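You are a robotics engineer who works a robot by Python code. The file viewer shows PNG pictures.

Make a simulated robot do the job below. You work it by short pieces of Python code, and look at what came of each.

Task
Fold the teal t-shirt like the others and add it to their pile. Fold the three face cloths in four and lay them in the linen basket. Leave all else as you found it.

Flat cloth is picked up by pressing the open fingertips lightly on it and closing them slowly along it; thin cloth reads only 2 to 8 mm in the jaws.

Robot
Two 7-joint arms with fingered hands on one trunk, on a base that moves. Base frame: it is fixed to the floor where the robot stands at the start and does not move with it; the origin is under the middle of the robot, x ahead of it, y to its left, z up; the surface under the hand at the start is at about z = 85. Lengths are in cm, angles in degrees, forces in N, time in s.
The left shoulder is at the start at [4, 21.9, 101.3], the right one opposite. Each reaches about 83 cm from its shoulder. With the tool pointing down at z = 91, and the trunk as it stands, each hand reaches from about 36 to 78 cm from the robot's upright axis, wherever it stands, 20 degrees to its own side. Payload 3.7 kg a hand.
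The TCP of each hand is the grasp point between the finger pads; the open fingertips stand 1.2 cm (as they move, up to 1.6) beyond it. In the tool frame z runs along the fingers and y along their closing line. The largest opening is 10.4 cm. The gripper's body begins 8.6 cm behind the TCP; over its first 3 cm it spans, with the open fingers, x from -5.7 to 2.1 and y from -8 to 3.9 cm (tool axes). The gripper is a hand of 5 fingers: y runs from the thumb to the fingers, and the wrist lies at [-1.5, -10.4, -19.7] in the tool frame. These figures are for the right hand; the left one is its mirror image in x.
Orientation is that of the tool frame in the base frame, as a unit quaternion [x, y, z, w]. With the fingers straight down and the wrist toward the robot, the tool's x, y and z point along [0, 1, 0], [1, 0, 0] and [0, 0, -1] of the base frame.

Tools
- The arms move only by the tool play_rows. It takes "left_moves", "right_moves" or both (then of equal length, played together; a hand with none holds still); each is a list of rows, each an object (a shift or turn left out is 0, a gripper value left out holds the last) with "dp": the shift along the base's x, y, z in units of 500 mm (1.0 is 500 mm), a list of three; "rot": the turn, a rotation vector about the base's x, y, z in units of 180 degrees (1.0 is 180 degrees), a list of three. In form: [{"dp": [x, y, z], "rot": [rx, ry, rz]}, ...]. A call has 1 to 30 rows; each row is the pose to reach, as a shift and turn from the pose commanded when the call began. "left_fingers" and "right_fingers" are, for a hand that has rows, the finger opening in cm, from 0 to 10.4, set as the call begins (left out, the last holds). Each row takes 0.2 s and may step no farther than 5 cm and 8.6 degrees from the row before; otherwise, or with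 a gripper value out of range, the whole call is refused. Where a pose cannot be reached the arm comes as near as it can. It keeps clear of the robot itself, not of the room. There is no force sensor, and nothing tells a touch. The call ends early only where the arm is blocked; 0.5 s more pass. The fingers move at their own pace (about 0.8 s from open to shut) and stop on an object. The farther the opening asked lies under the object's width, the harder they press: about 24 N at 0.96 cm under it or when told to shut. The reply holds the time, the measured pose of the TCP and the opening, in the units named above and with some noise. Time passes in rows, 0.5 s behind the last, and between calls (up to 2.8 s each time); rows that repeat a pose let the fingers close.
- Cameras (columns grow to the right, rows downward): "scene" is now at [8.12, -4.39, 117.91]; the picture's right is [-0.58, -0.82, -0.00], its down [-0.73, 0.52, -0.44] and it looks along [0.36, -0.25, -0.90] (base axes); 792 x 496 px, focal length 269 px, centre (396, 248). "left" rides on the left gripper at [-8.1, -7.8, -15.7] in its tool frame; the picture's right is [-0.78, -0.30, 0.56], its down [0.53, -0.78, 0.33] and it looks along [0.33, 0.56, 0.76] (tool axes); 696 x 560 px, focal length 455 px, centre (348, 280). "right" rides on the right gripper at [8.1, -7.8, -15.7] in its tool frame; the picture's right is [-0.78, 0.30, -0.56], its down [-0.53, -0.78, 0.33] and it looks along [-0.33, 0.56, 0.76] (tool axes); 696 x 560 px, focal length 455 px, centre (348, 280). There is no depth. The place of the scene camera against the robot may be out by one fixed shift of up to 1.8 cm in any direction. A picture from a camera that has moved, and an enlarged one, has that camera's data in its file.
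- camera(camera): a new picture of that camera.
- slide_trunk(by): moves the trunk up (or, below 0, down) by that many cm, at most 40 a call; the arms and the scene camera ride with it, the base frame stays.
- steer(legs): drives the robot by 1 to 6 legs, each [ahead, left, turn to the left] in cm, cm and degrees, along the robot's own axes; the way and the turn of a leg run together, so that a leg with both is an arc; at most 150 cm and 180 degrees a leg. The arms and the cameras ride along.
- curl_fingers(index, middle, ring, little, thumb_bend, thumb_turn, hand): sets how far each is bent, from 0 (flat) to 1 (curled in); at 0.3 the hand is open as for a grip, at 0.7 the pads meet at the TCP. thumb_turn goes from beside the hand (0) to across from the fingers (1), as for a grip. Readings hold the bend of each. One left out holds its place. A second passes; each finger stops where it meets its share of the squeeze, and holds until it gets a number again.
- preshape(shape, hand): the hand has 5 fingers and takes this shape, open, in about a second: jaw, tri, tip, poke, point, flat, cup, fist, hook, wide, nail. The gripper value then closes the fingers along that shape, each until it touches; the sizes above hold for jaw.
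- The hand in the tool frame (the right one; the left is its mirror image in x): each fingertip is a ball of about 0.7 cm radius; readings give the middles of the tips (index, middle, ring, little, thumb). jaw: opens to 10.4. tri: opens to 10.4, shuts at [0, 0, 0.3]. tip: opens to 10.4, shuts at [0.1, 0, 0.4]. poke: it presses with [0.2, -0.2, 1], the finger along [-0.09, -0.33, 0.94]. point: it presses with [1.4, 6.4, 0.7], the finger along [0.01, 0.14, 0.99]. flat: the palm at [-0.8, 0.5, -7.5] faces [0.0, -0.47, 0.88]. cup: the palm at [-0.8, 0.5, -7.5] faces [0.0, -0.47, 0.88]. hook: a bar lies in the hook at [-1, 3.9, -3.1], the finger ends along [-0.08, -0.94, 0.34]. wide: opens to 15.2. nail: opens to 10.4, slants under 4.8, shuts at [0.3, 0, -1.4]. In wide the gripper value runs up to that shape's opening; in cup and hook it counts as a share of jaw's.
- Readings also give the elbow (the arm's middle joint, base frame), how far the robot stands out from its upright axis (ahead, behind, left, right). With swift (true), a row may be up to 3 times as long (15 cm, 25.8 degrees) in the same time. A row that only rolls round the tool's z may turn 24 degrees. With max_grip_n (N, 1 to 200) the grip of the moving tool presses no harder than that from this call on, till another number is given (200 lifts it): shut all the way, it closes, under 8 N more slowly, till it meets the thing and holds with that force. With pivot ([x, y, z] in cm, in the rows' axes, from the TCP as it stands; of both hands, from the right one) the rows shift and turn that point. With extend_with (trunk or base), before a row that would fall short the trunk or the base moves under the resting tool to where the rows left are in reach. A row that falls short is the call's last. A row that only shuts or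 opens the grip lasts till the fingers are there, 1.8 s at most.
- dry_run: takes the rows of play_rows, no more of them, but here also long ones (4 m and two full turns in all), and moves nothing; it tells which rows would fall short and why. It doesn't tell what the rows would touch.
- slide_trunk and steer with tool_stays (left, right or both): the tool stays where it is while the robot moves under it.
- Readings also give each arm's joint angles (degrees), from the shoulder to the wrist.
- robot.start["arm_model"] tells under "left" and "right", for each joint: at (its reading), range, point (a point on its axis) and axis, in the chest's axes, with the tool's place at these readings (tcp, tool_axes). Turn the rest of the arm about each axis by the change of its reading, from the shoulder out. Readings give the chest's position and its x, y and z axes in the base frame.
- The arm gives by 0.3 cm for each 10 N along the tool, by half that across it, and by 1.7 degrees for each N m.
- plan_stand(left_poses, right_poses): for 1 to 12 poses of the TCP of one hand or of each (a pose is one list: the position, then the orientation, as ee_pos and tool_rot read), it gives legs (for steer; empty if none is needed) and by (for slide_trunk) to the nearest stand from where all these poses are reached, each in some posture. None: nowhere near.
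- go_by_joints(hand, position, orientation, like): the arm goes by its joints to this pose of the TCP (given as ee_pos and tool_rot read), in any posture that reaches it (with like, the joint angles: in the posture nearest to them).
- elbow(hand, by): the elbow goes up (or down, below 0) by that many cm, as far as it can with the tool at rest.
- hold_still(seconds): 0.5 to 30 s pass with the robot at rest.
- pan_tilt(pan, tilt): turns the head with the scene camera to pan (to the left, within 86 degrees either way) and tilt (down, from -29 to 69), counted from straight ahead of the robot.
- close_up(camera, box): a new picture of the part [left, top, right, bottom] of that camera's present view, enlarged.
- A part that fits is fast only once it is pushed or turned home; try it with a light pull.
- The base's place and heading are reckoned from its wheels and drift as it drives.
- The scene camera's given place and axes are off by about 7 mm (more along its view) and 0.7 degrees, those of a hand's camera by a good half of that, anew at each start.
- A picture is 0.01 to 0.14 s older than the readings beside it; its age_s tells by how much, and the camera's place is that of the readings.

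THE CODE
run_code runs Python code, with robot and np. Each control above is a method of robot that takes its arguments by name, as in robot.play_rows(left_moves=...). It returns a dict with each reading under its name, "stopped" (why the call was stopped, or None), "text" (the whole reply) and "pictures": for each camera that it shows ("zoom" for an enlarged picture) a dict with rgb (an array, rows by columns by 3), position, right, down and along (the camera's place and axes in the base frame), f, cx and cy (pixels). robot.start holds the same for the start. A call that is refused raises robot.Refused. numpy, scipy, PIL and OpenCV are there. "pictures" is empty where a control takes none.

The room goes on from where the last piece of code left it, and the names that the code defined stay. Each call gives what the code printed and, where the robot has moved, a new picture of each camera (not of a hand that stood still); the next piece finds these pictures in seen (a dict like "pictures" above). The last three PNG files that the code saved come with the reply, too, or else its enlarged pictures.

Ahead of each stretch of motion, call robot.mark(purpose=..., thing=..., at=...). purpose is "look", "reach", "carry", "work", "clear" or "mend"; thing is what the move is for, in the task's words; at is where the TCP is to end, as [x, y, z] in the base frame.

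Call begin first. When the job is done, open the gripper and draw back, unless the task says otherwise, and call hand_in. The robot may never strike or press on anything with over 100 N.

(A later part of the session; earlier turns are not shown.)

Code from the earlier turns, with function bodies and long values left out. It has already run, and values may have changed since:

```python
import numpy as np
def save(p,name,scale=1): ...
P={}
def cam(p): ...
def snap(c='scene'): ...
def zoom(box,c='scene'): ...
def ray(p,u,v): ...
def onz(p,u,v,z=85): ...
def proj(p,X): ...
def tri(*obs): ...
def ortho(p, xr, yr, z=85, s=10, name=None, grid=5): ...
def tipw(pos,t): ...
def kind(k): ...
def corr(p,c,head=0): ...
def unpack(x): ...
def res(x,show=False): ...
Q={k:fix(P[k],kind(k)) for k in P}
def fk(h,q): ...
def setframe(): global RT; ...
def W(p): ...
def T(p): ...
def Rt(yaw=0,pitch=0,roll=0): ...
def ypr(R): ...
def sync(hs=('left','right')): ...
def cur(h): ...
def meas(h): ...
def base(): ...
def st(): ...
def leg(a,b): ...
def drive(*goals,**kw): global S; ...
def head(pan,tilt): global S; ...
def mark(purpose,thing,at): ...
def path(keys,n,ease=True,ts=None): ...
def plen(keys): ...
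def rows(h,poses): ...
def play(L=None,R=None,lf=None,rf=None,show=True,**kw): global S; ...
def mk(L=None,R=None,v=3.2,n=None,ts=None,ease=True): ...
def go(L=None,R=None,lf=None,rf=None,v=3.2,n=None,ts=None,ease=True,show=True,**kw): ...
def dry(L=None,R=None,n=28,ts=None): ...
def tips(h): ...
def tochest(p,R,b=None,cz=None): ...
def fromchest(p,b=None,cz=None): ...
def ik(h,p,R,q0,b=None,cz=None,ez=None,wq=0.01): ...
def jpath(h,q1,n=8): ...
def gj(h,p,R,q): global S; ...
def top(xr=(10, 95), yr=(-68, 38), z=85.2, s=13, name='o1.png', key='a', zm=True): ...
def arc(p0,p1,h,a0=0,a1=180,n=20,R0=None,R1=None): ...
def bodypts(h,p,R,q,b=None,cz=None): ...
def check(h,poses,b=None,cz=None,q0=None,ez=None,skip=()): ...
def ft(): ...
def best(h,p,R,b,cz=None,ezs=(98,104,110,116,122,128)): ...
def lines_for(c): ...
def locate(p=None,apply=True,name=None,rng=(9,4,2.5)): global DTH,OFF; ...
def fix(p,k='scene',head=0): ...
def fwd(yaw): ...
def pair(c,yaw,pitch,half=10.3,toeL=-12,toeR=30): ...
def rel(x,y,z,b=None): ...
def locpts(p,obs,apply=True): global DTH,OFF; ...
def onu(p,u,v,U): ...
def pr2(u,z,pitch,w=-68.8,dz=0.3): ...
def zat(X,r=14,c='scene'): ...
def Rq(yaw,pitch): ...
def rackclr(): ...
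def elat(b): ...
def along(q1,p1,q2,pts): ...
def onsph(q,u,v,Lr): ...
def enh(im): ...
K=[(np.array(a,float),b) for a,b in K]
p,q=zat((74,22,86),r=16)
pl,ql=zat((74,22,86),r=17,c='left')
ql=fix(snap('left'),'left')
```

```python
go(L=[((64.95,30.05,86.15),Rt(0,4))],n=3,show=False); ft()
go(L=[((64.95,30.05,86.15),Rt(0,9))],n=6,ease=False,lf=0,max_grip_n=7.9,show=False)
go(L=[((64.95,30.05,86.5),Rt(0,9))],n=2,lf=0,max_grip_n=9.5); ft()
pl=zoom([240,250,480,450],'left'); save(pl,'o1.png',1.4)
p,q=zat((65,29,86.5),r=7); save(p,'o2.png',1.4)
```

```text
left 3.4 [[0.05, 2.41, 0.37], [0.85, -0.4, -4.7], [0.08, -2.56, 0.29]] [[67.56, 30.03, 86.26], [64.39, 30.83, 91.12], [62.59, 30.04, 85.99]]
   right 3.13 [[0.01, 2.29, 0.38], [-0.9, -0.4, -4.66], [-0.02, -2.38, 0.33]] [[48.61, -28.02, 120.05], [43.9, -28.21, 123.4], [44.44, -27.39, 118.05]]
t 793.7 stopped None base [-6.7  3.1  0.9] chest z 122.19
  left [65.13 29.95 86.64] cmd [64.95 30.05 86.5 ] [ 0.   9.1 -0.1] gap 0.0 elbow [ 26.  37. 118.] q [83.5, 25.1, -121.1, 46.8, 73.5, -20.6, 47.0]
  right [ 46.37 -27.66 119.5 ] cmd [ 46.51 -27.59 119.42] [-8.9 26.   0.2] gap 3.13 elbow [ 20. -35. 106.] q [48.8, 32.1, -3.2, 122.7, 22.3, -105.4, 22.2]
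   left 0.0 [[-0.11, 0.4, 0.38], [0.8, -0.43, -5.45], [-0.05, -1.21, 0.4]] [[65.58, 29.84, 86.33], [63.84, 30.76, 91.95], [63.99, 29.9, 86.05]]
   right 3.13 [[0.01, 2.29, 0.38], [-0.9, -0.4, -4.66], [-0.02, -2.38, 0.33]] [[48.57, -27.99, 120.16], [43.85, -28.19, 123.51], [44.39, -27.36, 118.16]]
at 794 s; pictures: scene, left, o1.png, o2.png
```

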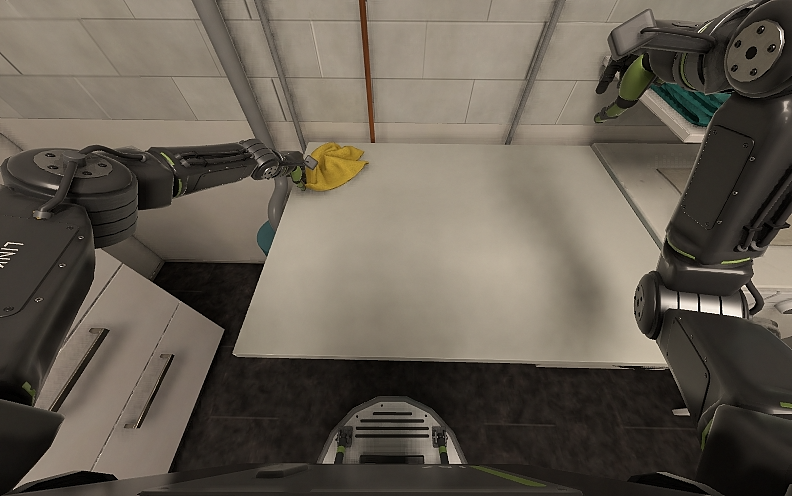

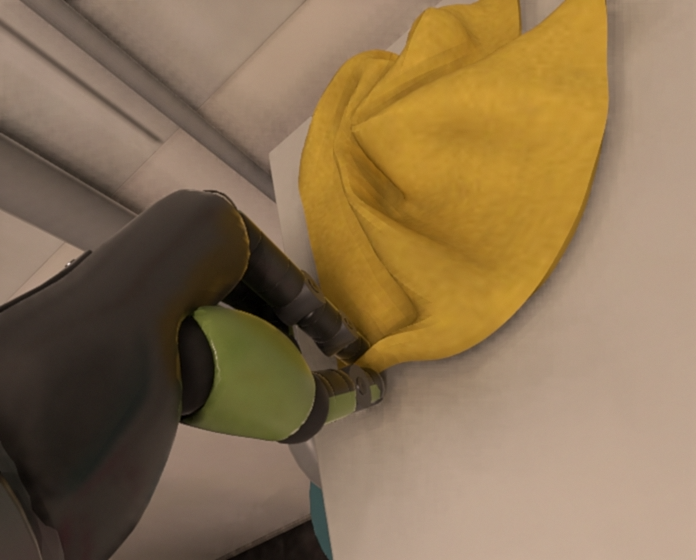

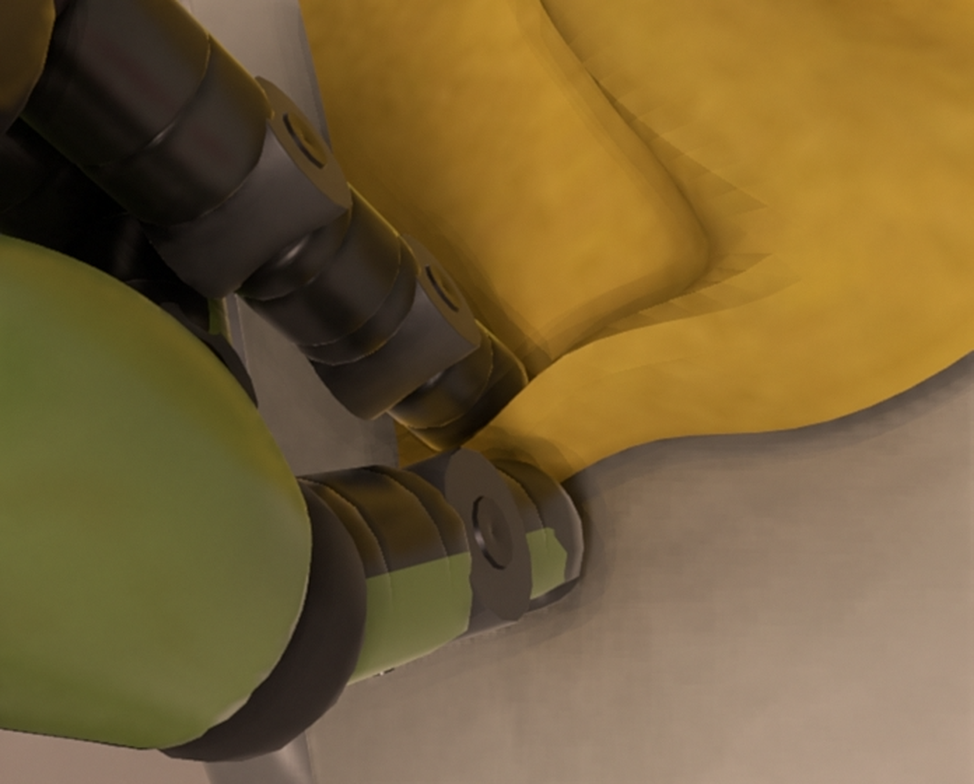

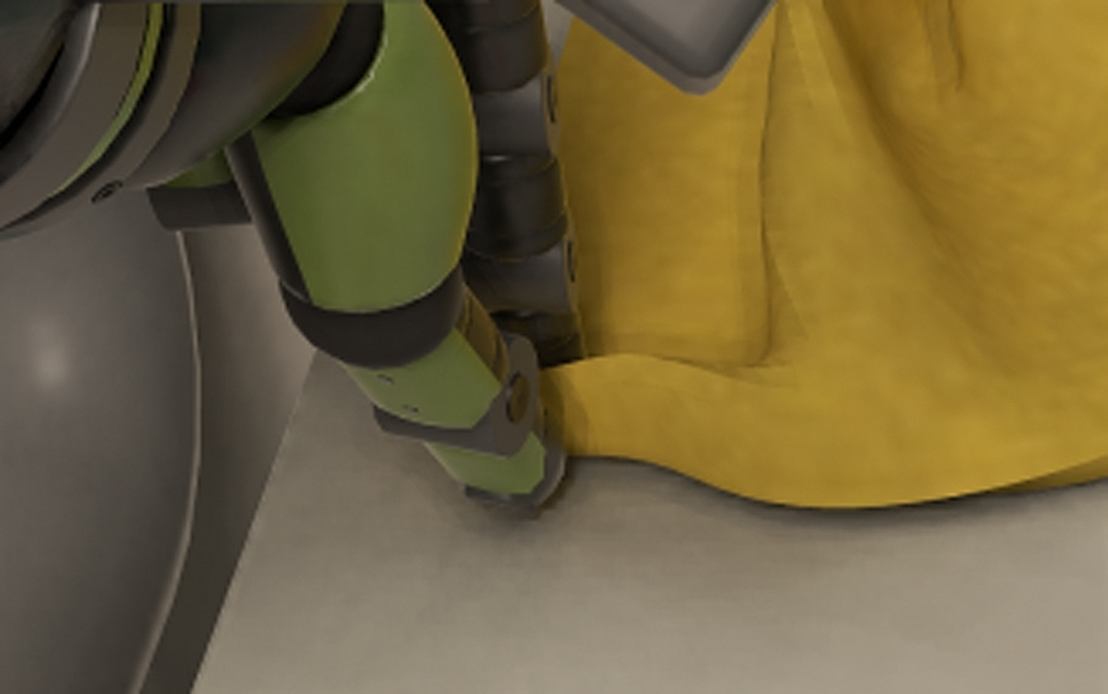

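```python
LK=[((62,29.6,87.4),Rt(-2,9)),((48,26.5,87.5),Rt(-8,8)),((34,23.5,87.4),Rt(-14,7))]
RK=[((46,-24,114),Rt(0,22)),((45,-12,103),Rt(30,14)),((45,-1,97),Rt(55,8))]
LK=[(np.array(a,float),b) for a,b in LK];RK=[(np.array(a,float),b) for a,b in RK]
check('left',LK);check('right',RK+[(np.array((52,14,86.2)),Rt(75,5))])
dry(L=LK,R=RK,n=16,ts=[0,1.5,6,10.5])
```

```text
left [62.  29.6 87.4] [-2.  9.  0.] q [85, 32, -119, 60, 59, -24, 59] err 0.0 lim 28 el [24, 41, 119] (np.float64(8.7), 'thumbbase', 'table')
left [48.  26.5 87.5] [-8.  8.  0.] q [83, 52, -112, 101, 29, -40, 76] err 0.0 lim 35 el [17, 49, 119] (np.float64(9.0), 'thumbbase', 'table')
left [34.  23.5 87.4] [-14.   7.  -0.] q [77, 63, -113, 129, 13, -52, 83] err 0.0 lim 15 el [12, 53, 118] (np.float64(9.0), 'thumbbase', 'table')
right [ 46. -24. 114.] [ 0. 22.  0.] q [41, 30, -3, 123, 27, -100, 19] err 0.0 lim 15 el [17, -34, 103] (np.float64(11.8), 'elbow', 'table')
right [ 45. -12. 103.] [30. 14.  0.] q [32, 24, -12, 117, 40, -88, 2] err 0.0 lim 27 el [15, -31, 99] (np.float64(7.9), 'elbow', 'table')
right [45. -1. 97.] [55.  8.  0.] q [37, 14, -24, 101, 47, -84, -17] err 0.0 lim 31 el [18, -25, 99] (np.float64(7.7), 'elbow', 'table')
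right [52.  14.  86.2] [75.  5.  0.] q [56, -11, -30, 37, 51, -64, -55] err 0.0 lim 12 el [24, -11, 106] (np.float64(8.0), 'thumbbase', 'table')
every row is in reach
left fingertips at the last pose, as now bent (base frame): [[31.1, 27.4, 87.1], [29.7, 28.6, 92.9], [29.5, 30.3, 93.6], [29.5, 31.4, 94.2], [29.5, 27.8, 86.9]]
right fingertips at the last pose, as now bent (base frame): [[45.7, 6.9, 96.9], [44.9, 3.5, 101.5], [46.2, 2.4, 102.4], [47.1, 1.6, 103.0], [43.5, 2.8, 96.3]]
at 794 s; pictures: scene
```

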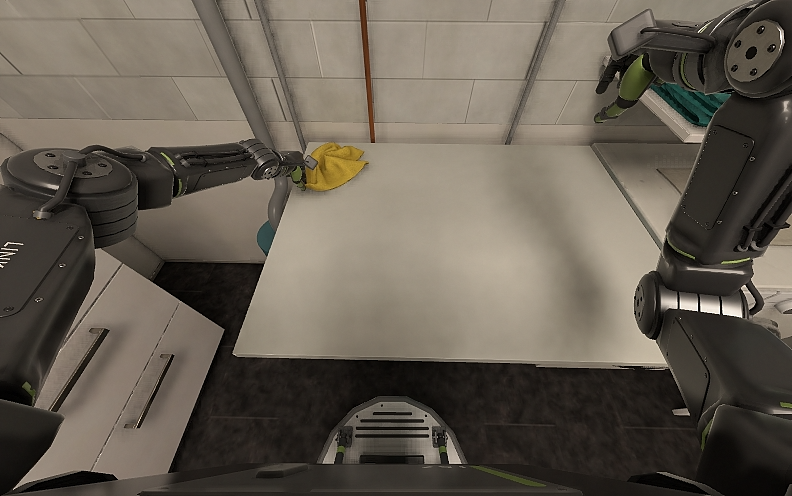

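```python
RK=[((46,-25,116),Rt(-4,23)),((45.5,-14,106),Rt(20,16)),((45,-3,99),Rt(42,9))]
RK=[(np.array(a,float),b) for a,b in RK]
mark('work','yellow face cloth',LK[-1][0])
go(L=LK,R=RK,n=16,ts=[0,1.5,6,10.5]); ft()
q=top((25,70),(-5,40),z=85.3,s=20,name='o1.png')
```

```text
t 797.4 stopped None base [-6.7  3.1  0.9] chest z 122.31
  left [34.   23.51 87.37] cmd [34.  23.5 87.4] [-14.1   6.9  -0.2] gap 0.0 elbow [ 12.  53. 119.] q [80.7, 62.7, -118.0, 129.0, 12.5, -51.0, 85.8]
  right [45.   -2.82 99.1 ] cmd [45. -3. 99.] [42.   8.6 -0.2] gap 3.13 elbow [ 18. -27.  99.] q [36.4, 17.1, -25.1, 108.9, 39.2, -85.8, -1.1]
   left 0.0 [[-0.11, 0.4, 0.38], [0.87, -0.13, -5.91], [-0.19, -1.27, 0.38]] [[34.4, 23.29, 87.04], [33.4, 24.57, 93.22], [32.77, 23.62, 86.84]]
   right 3.13 [[0.01, 2.29, 0.38], [-0.9, -0.4, -4.66], [-0.02, -2.38, 0.33]] [[46.72, -1.26, 99.07], [44.77, -4.21, 103.65], [43.3, -4.38, 98.42]]
at 798 s; pictures: scene, right, left, o1.png
```

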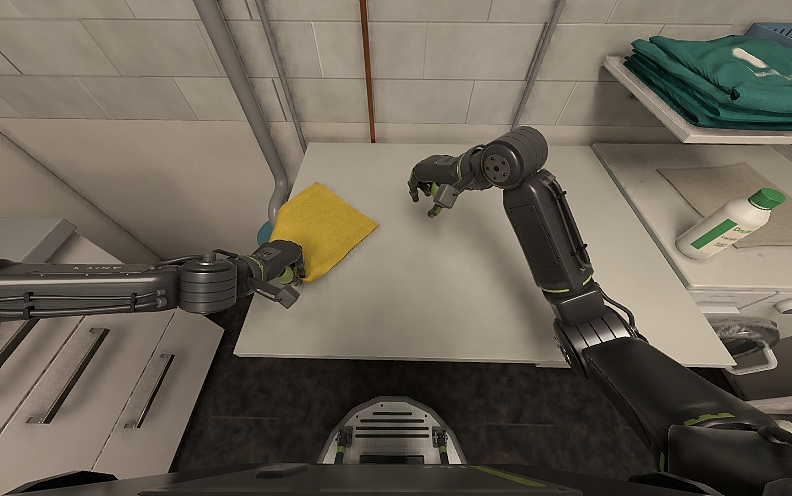

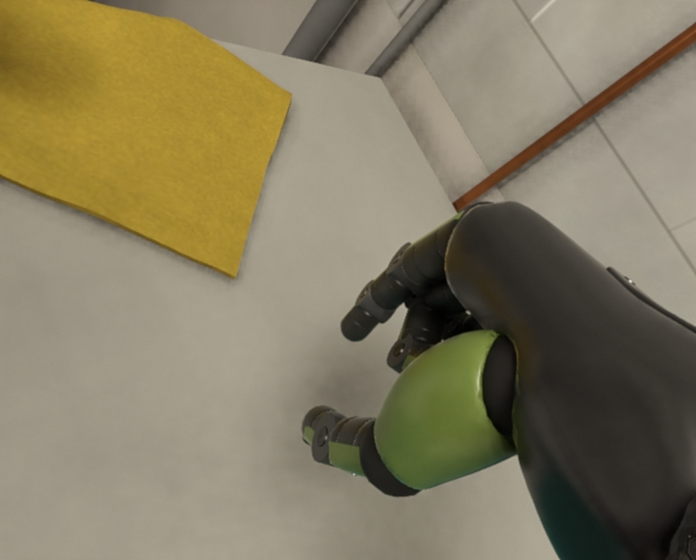

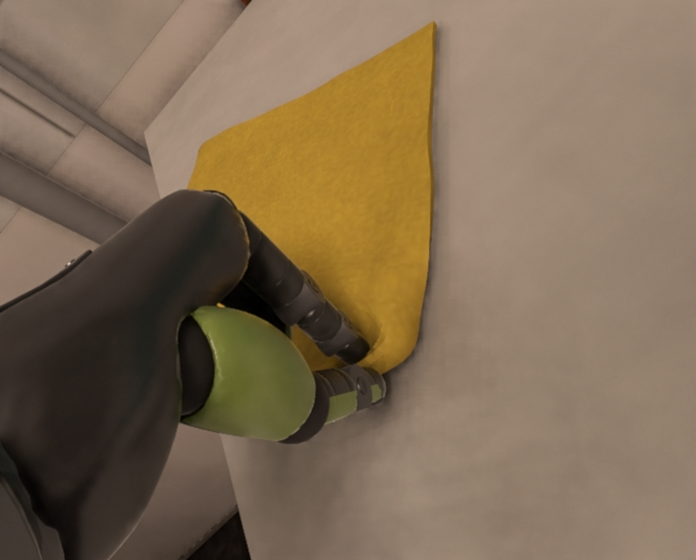

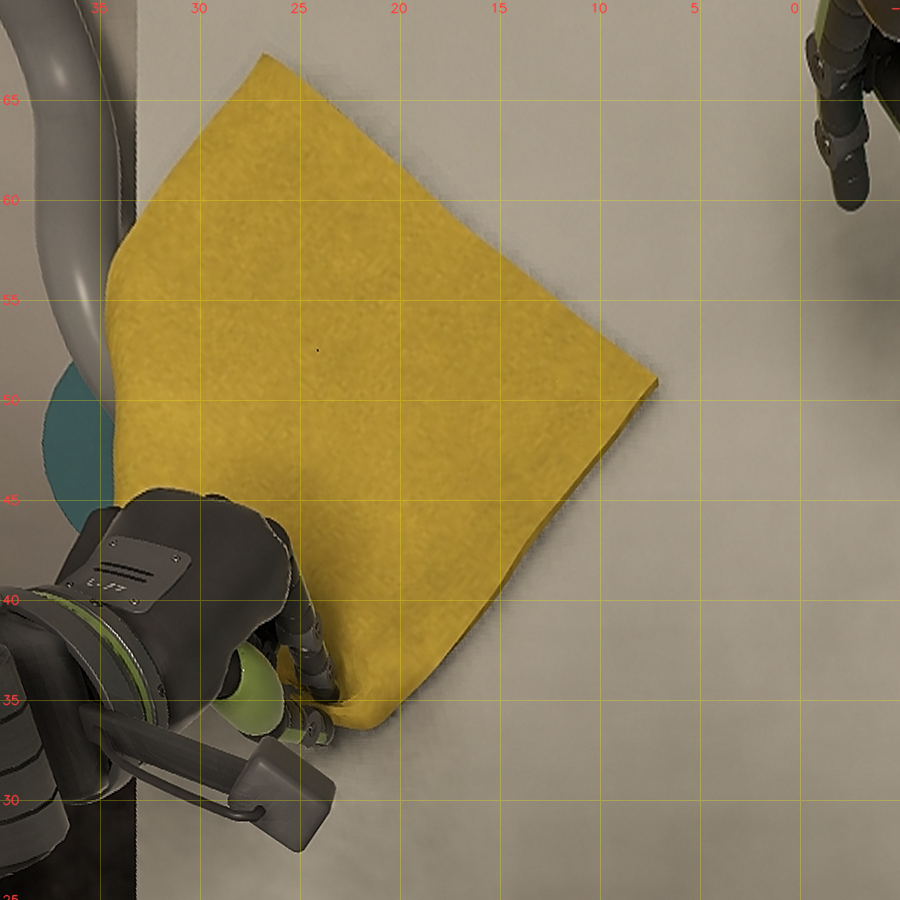

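```python
RK=[((48,3.5,93.5),Rt(48,6)),((49.9,7.9,89.3),Rt(52,5))]
check('right',[(np.array(a),b) for a,b in RK]+[(np.array((50.5,8.7,86.15)),Rt(52,4)),(np.array((50.5,8.7,86.15)),Rt(52,9))])
mark('reach','yellow face cloth',(50.5,8.7,86.2))
go(R=RK,rf=3.4,n=6); ft()
qr=fix(snap('right'),'right'); ortho(qr,(40,62),(0,22),z=85.3,s=32,name='o1.png',grid=2)
```

```text
right [48.   3.5 93.5] [48.  6.  0.] q [40, 9, -32, 90, 37, -77, -9] err 0.0 lim 32 el [19, -22, 99] (np.float64(8.3), 'elbow', 'table')
right [49.9  7.9 89.3] [52.  5.  0.] q [42, 2, -35, 75, 37, -69, -16] err 0.0 lim 25 el [20, -19, 100] (np.float64(9.1), 'elbow', 'table')
right [50.5  8.7 86.2] [52.  4.  0.] q [42, 0, -36, 68, 37, -64, -18] err 0.0 lim 23 el [20, -17, 100] (np.float64(8.1), 'thumbbase', 'table')
right [50.5  8.7 86.2] [52.  9.  0.] q [39, 2, -35, 72, 38, -60, -20] err 0.0 lim 25 el [19, -18, 99] (np.float64(7.5), 'thumbbase', 'table')
t 799.3 stopped None base [-6.7  3.1  0.9] chest z 122.34
  left [34.04 23.61 87.45] cmd [34.  23.5 87.4] [-14.3   6.9  -0.2] gap 0.0 elbow [ 12.  53. 119.] q [80.8, 62.7, -118.0, 129.0, 12.5, -50.9, 85.6]
  right [49.86  8.21 89.1 ] cmd [49.9  7.9 89.3] [51.8  4.8  0. ] gap 3.29 elbow [ 22. -21. 102.] q [46.8, 7.6, -45.3, 76.1, 43.1, -64.3, -8.6]
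   left 0.0 [[-0.11, 0.4, 0.38], [0.87, -0.13, -5.91], [-0.19, -1.27, 0.38]] [[34.44, 23.4, 87.12], [33.45, 24.68, 93.3], [32.82, 23.73, 86.92]]
   right 3.29 [[0.03, 2.39, 0.37], [-0.87, -0.3, -4.65], [0.0, -2.49, 0.27]] [[51.33, 10.13, 88.93], [50.13, 7.14, 93.71], [48.35, 6.28, 88.62]]
at 799 s; pictures: scene, right, o1.png
```

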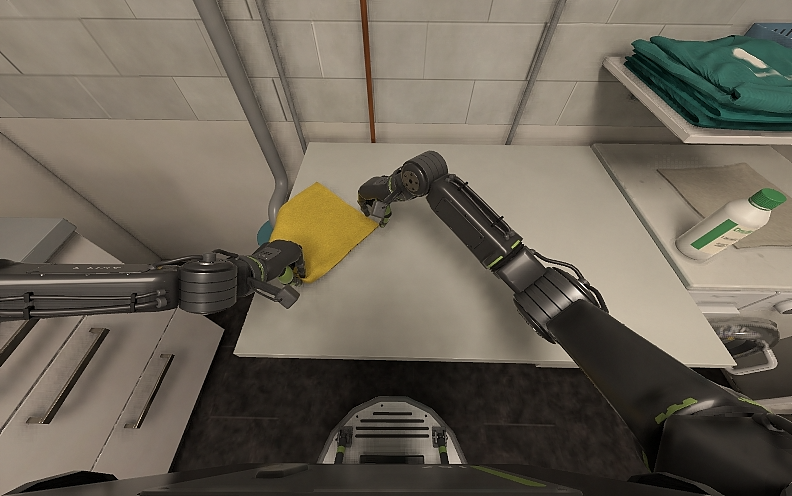

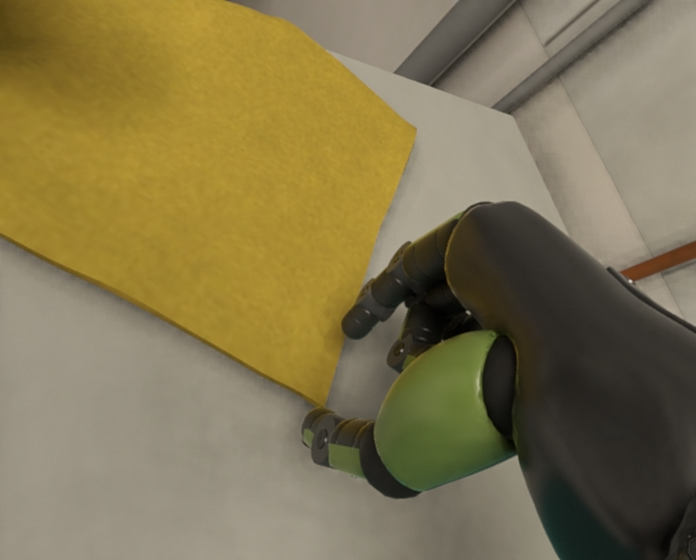

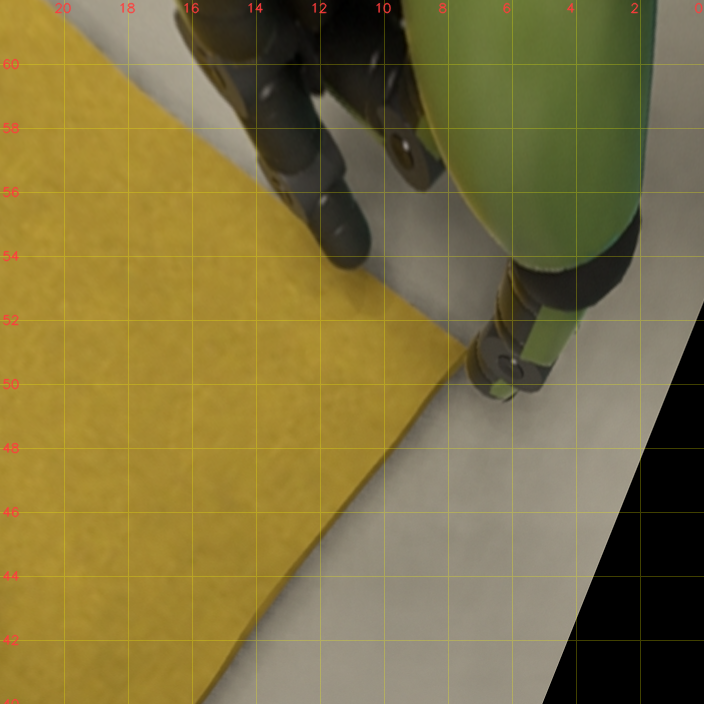

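```python
go(R=[((50.62,8.85,86.25),Rt(52,4))],n=3); ft()
go(R=[((50.62,8.85,86.25),Rt(52,9))],n=6,ease=False,rf=0,max_grip_n=7.9,show=False)
go(R=[((50.62,8.85,86.6),Rt(52,9))],n=2,rf=0,max_grip_n=9.5); ft()
pl=zoom([220,250,460,450],'right'); save(pl,'o1.png',1.4)
p,q=zat((50.6,9,86.5),r=7); save(p,'o2.png',1.4)
```

```text
t 800.3 stopped None base [-6.7  3.1  0.9] chest z 122.33
  left [34.   23.59 87.48] cmd [34.  23.5 87.4] [-14.3   7.   -0.1] gap 0.0 elbow [ 12.  53. 119.] q [80.8, 62.7, -118.0, 128.9, 12.5, -50.9, 85.6]
  right [50.71  8.92 86.47] cmd [50.62  8.85 86.25] [51.9  4.1  0.1] gap 3.33 elbow [ 22. -20. 102.] q [46.8, 5.1, -46.1, 69.0, 43.0, -60.2, -11.5]
   left 0.0 [[-0.11, 0.4, 0.38], [0.87, -0.13, -5.91], [-0.19, -1.27, 0.38]] [[34.4, 23.37, 87.15], [33.39, 24.65, 93.33], [32.78, 23.7, 86.95]]
   right 3.33 [[0.03, 2.39, 0.37], [-0.87, -0.3, -4.65], [0.0, -2.49, 0.27]] [[52.18, 10.83, 86.27], [51.01, 7.88, 91.09], [49.19, 6.98, 86.02]]
t 803.1 stopped None base [-6.7  3.1  0.9] chest z 122.29
  left [34.03 23.6  87.46] cmd [34.  23.5 87.4] [-14.3   6.9  -0.2] gap 0.0 elbow [ 12.  53. 119.] q [80.8, 62.7, -118.0, 129.0, 12.5, -50.9, 85.6]
  right [50.63  8.87 86.68] cmd [50.62  8.85 86.6 ] [51.9  9.  -0. ] gap 0.01 elbow [ 21. -21. 101.] q [43.8, 7.1, -44.9, 72.9, 43.4, -56.1, -12.6]
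   left 0.0 [[-0.11, 0.4, 0.38], [0.87, -0.13, -5.91], [-0.19, -1.27, 0.38]] [[34.43, 23.38, 87.13], [33.43, 24.66, 93.31], [32.81, 23.71, 86.93]]
   right 0.01 [[0.42, 0.47, 0.37], [-0.86, -0.3, -5.77], [0.08, -0.94, 0.43]] [[50.62, 9.54, 86.39], [50.56, 7.39, 92.33], [50.03, 8.24, 86.11]]
at 803 s; pictures: scene, right, o1.png, o2.png
```

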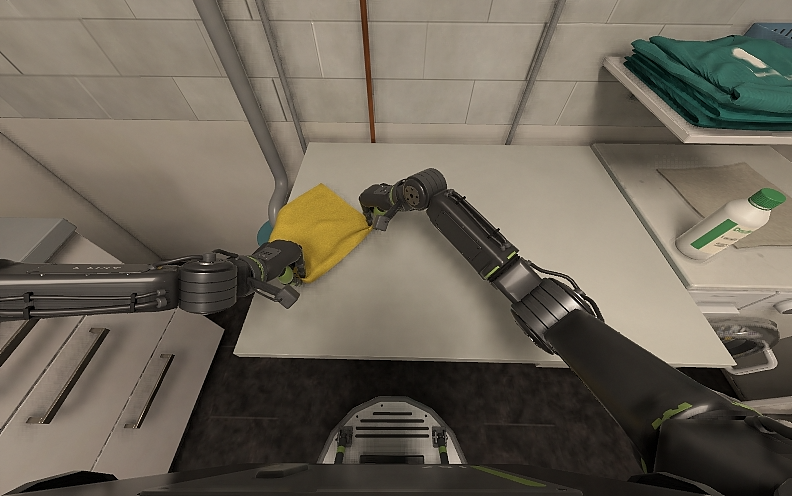

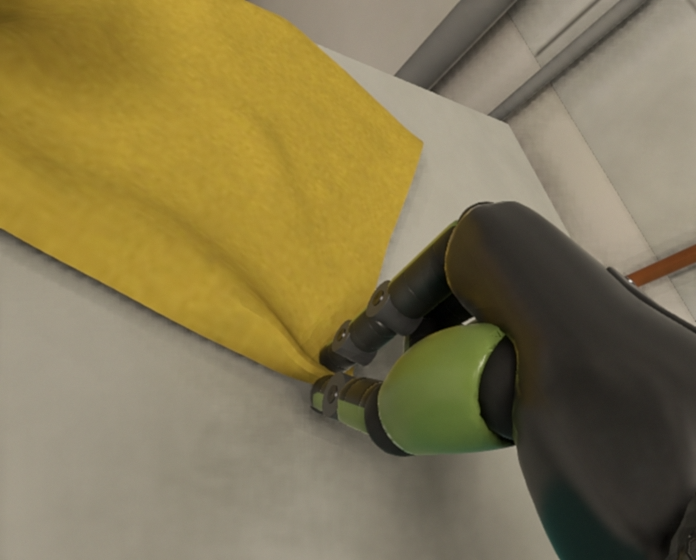

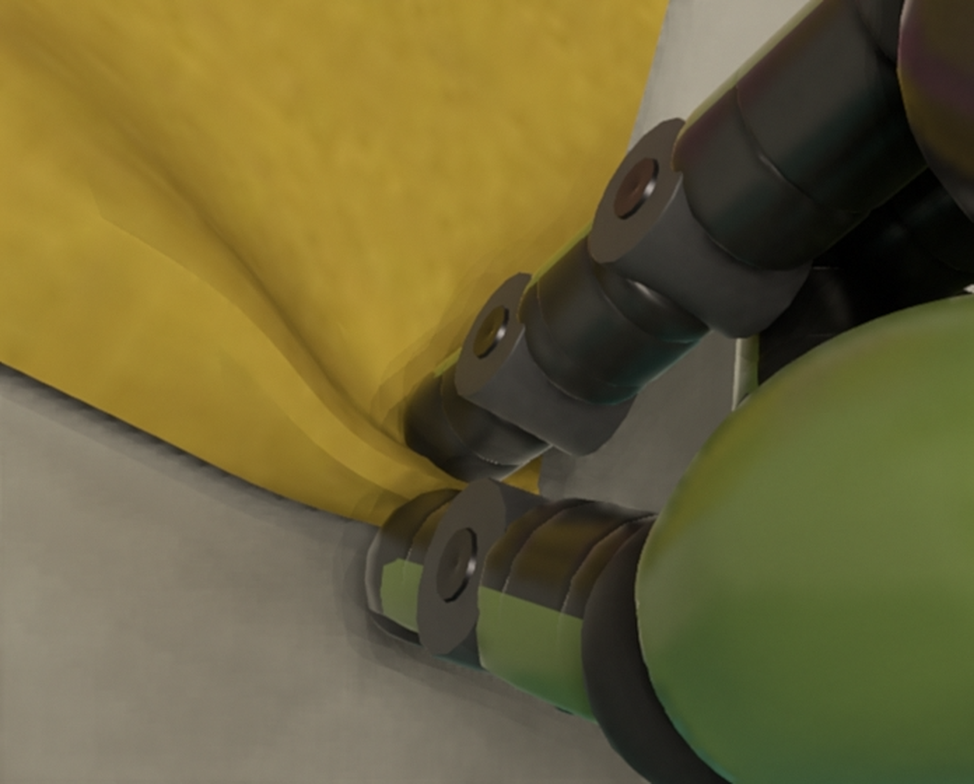

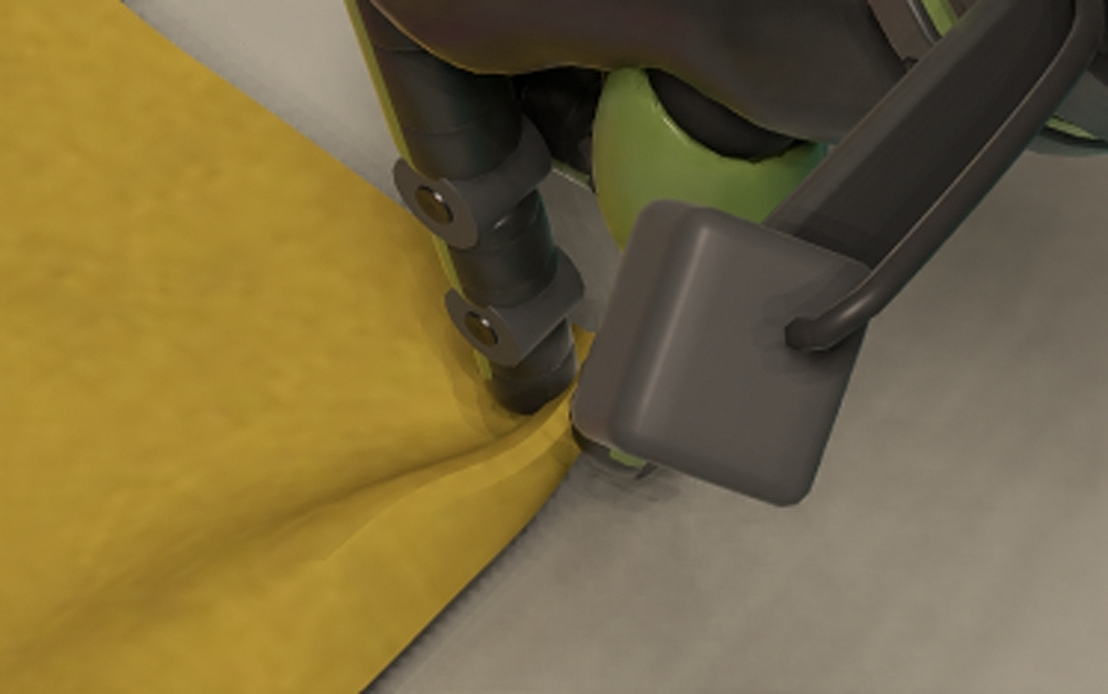

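```python
def pairY(cu,cw,z,ang,yl,yr,pl,pr_,half=11.15):
    e=np.array([-np.sin(np.radians(ang)),np.cos(np.radians(ang)),0]);c=np.array([cu,cw,z])
    return (c+half*e,Rt(yl,pl)),(c-half*e,Rt(yr,pr_))
KK=[pairY(42,15.3,90.5,46,-12,49,8,9),pairY(41,11.5,99,28,-8,30,10,10),pairY(39.7,7,108,8,-4,10,12,12),pairY(39,5,113,0,-2,2,12,12)]
LK=[k[0] for k in KK];RK=[k[1] for k in KK]
lay=[(39.8,110,10),(43.5,107.8,8),(49,104,6),(55.5,97.3,4)]
K2=[pairY(u,5,z,0,-2,2,p,p) for u,z,p in lay]
ret=[(51,96,-10),(46,93,-24),(42,88,-35)]
K3=[pairY(u,5,z,0,0,0,p,p) for u,z,p in ret]
check('left',LK+[k[0] for k in K2+K3]);check('right',RK+[k[1] for k in K2+K3])
dry(L=LK,R=RK,n=16)
```

```text
left [34.  23.  90.5] [-12.   8.   0.] q [84, 63, -116, 133, 16, -56, 86] err 0.0 lim 11 el [12, 53, 120] (np.float64(12.0), 'thumbbase', 'table')
left [35.8 21.3 99. ] [-8. 10. -0.] q [95, 61, -110, 137, 32, -66, 84] err 0.0 lim 7 el [14, 52, 123] (np.float64(20.2), 'thumbbase', 'table')
left [ 38.1  18.  108. ] [-4. 12.  0.] q [106, 51, -101, 134, 49, -76, 86] err 0.0 lim 10 el [17, 49, 128] (np.float64(29.0), 'thumbbase', 'table')
left [ 39.   16.2 113. ] [-2. 12. -0.] q [112, 46, -97, 130, 59, -80, 85] err 0.0 lim 14 el [19, 47, 131] (np.float64(34.0), 'thumbbase', 'table')
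left [ 39.8  16.2 110. ] [-2. 10. -0.] q [108, 45, -99, 128, 56, -78, 85] err 0.0 lim 16 el [19, 47, 130] (np.float64(31.2), 'thumbbase', 'table')
left [ 43.5  16.2 107.8] [-2.  8.  0.] q [105, 43, -101, 119, 55, -73, 81] err 0.0 lim 25 el [20, 46, 128] (np.float64(29.3), 'thumbbase', 'table')
left [ 49.   16.2 104. ] [-2.  6. -0.] q [100, 38, -103, 105, 54, -66, 75] err 0.0 lim 39 el [23, 44, 126] (np.float64(25.7), 'thumbbase', 'table')
left [55.5 16.2 97.3] [-2.  4. -0.] q [92, 30, -105, 85, 54, -55, 68] err 0.0 lim 42 el [25, 40, 123] (np.float64(19.2), 'thumbbase', 'table')
left [51.  16.2 96. ] [  0. -10.   0.] q [92, 30, -103, 84, 69, -64, 61] err 0.0 lim 44 el [25, 39, 123] (np.float64(18.6), 'palm', 'table')
left [46.  16.2 93. ] [  0. -24.   0.] q [89, 29, -102, 82, 80, -70, 56] err 0.0 lim 45 el [25, 39, 122] (np.float64(14.7), 'palm', 'table')
left [42.  16.2 88. ] [  0. -35.   0.] q [84, 27, -103, 78, 86, -72, 52] err 0.0 lim 43 el [26, 38, 119] (np.float64(8.5), 'palm', 'table')
right [50.   7.6 90.5] [49.  9. -0.] q [44, 9, -43, 80, 41, -62, -6] err 0.0 lim 32 el [21, -22, 101] (np.float64(9.9), 'elbow', 'table')
right [46.2  1.7 99. ] [30. 10.  0.] q [41, 14, -37, 106, 26, -83, 18] err 0.0 lim 32 el [19, -25, 100] (np.float64(9.0), 'elbow', 'table')
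right [ 41.3  -4.  108. ] [10. 12.  0.] q [48, 16, -35, 125, 19, -109, 38] err 0.0 lim 6 el [22, -26, 103] (np.float64(11.9), 'elbow', 'table')
right [ 39.   -6.2 113. ] [ 2. 12.  0.] q [68, 28, -48, 129, 37, -115, 63] err 0.0 lim 0 el [25, -32, 113] (np.float64(21.9), 'elbow', 'table')
right [ 39.8  -6.2 110. ] [ 2. 10.  0.] q [64, 29, -50, 127, 35, -111, 63] err 0.0 lim 4 el [24, -32, 111] (np.float64(20.3), 'elbow', 'table')
right [ 43.5  -6.2 107.8] [ 2.  8. -0.] q [63, 29, -51, 119, 34, -104, 59] err 0.0 lim 11 el [24, -32, 111] (np.float64(19.7), 'elbow', 'table')
right [ 49.   -6.2 104. ] [2. 6. 0.] q [62, 27, -53, 105, 32, -94, 53] err 0.0 lim 21 el [24, -31, 110] (np.float64(18.9), 'elbow', 'table')
right [55.5 -6.2 97.3] [2. 4. 0.] q [61, 22, -56, 85, 30, -79, 47] err 0.0 lim 36 el [25, -29, 109] (np.float64(17.7), 'elbow', 'table')
right [51.  -6.2 96. ] [  0. -10.   0.] q [61, 21, -55, 84, 39, -90, 47] err 0.0 lim 25 el [25, -28, 109] (np.float64(17.9), 'elbow', 'table')
right [46.  -6.2 93. ] [  0. -24.   0.] q [59, 20, -54, 82, 47, -98, 46] err 0.0 lim 17 el [24, -28, 108] (np.float64(14.7), 'palm', 'table')
right [42.  -6.2 88. ] [  0. -35.   0.] q [55, 19, -55, 78, 51, -100, 45] err 0.0 lim 15 el [23, -27, 106] (np.float64(8.5), 'palm', 'table')
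every row is in reach
left fingertips at the last pose, as now bent (base frame): [[37.0, 20.8, 112.8], [35.0, 21.7, 118.8], [34.5, 23.3, 119.5], [34.1, 24.5, 119.8], [35.5, 20.8, 112.4]]
right fingertips at the last pose, as now bent (base frame): [[39.7, -0.4, 112.5], [38.1, -2.0, 118.6], [37.8, -3.8, 119.2], [38.0, -5.0, 119.7], [38.4, -1.0, 112.3]]
at 803 s; pictures: scene
```

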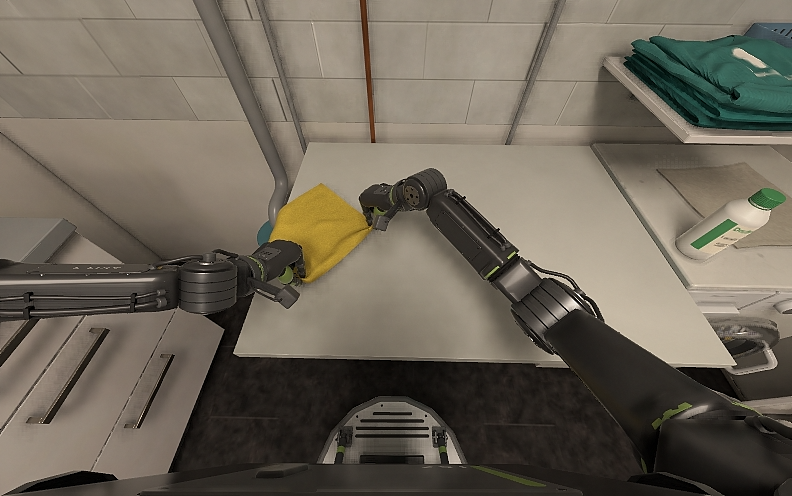

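```python
CW=3.5
KK=[pairY(42.3,15.0,90.5,46,-12,49,8,9),pairY(42,11,99,28,-8,30,11,11),pairY(41.7,6,107.5,8,-4,10,14,14),pairY(41.5,CW,112.3,0,-2,2,16,16)]
LK=[k[0] for k in KK];RK=[k[1] for k in KK]
mark('work','yellow face cloth',RK[-1][0])
go(L=LK,R=RK,n=16,ts=[0,4.5,15,26,32]); ft()
p,q=zat((41,CW,100),r=22); save(p,'o1.png',1.6)
```

```text
t 807.4 stopped None base [-6.7  3.1  0.9] chest z 122.21
  left [ 41.45  14.44 112.25] cmd [ 41.5   14.65 112.3 ] [-1.9 15.8  0.2] gap 0.0 elbow [ 20.  45. 130.] q [108.7, 42.1, -97.2, 127.4, 51.1, -80.5, 87.5]
  right [ 41.36  -7.66 112.28] cmd [ 41.5   -7.65 112.3 ] [ 2.3 15.9 -0.1] gap 0.01 elbow [ 24. -29. 107.] q [55.2, 22.1, -36.1, 128.9, 21.9, -115.1, 46.7]
   left 0.0 [[-0.11, 0.4, 0.38], [0.87, -0.13, -5.91], [0.01, -1.23, 0.38]] [[41.93, 14.31, 111.99], [39.74, 15.34, 117.9], [40.37, 14.48, 111.55]]
   right 0.01 [[0.31, -0.49, 0.14], [-0.86, -0.34, -4.69], [-0.81, -0.05, 0.15]] [[40.91, -7.36, 112.01], [39.78, -8.57, 116.7], [41.38, -8.47, 112.12]]
at 808 s; pictures: scene, right, left, o1.png
```

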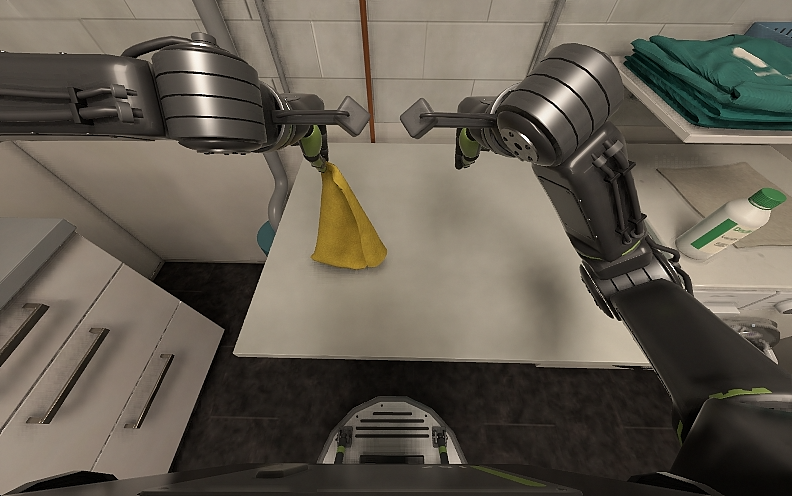

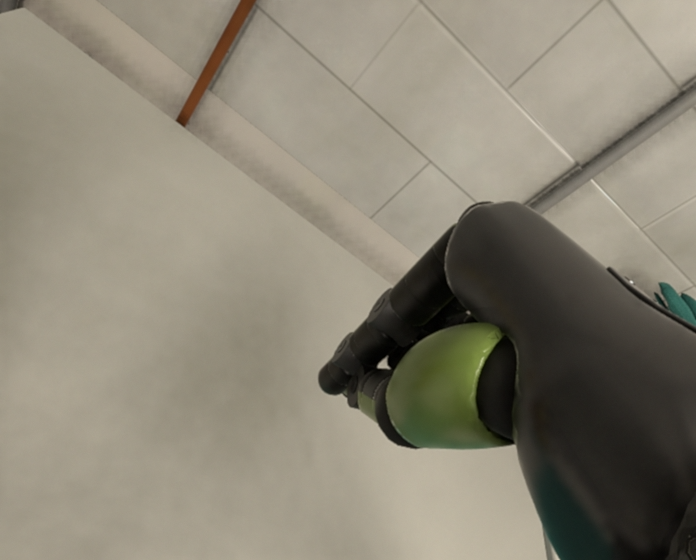

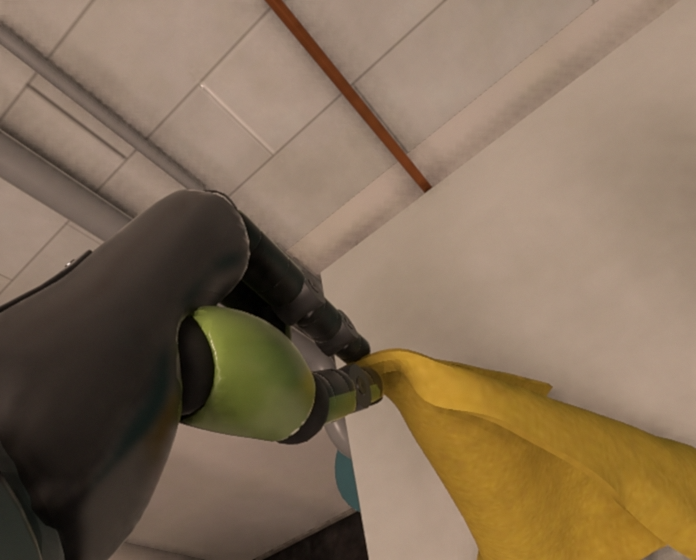

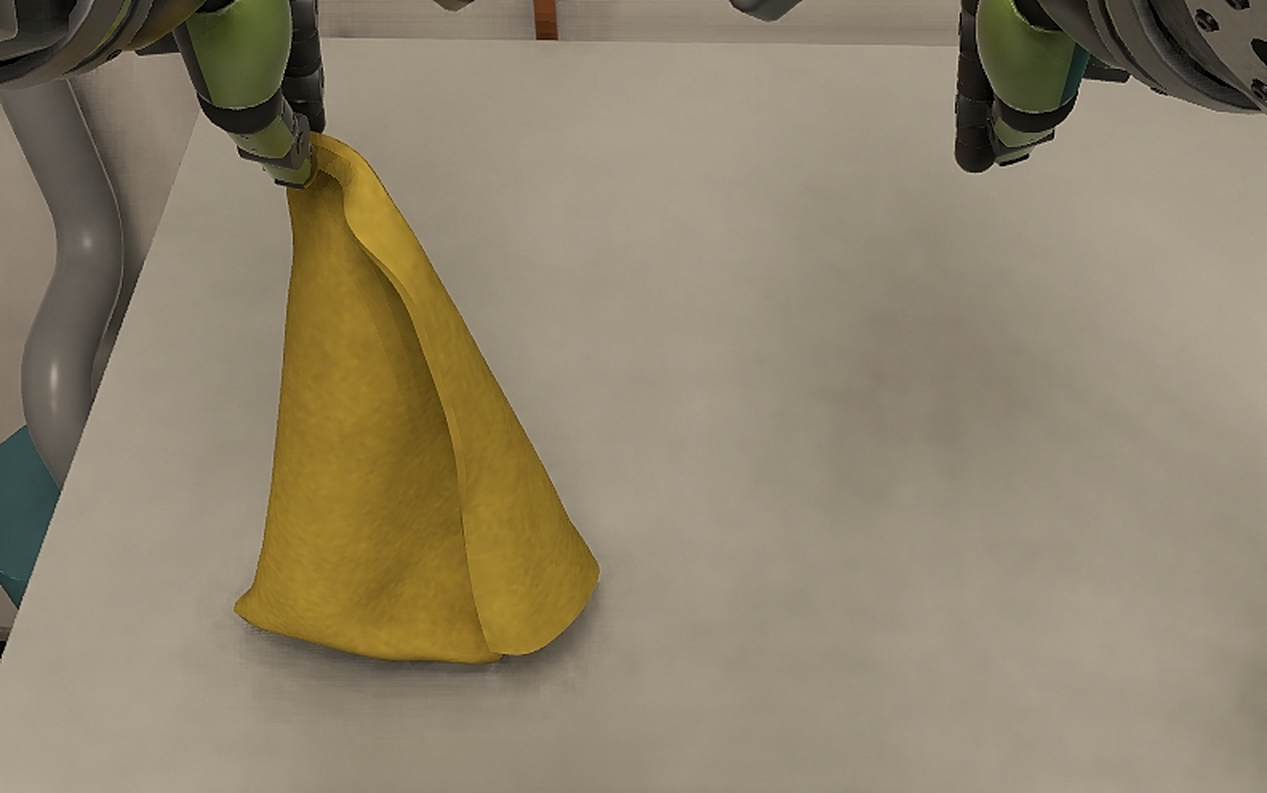

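```python
p,q=zat((43,10,89),r=15); save(p,'o1.png',1.6); P['y1']=p;Q['y1']=q
pl=zoom([340,300,696,560],'left'); ql=fix(pl,'left'); save(pl,'o2.png',1.6)
print(np.asarray(pl['rgb']).shape)
ortho(q,(30,60),(-5,25),z=85.3,s=26,name='o3.png',grid=2)
```

```text
(560, 696, 3)
at 813 s; pictures: o1.png, o2.png, o3.png
```

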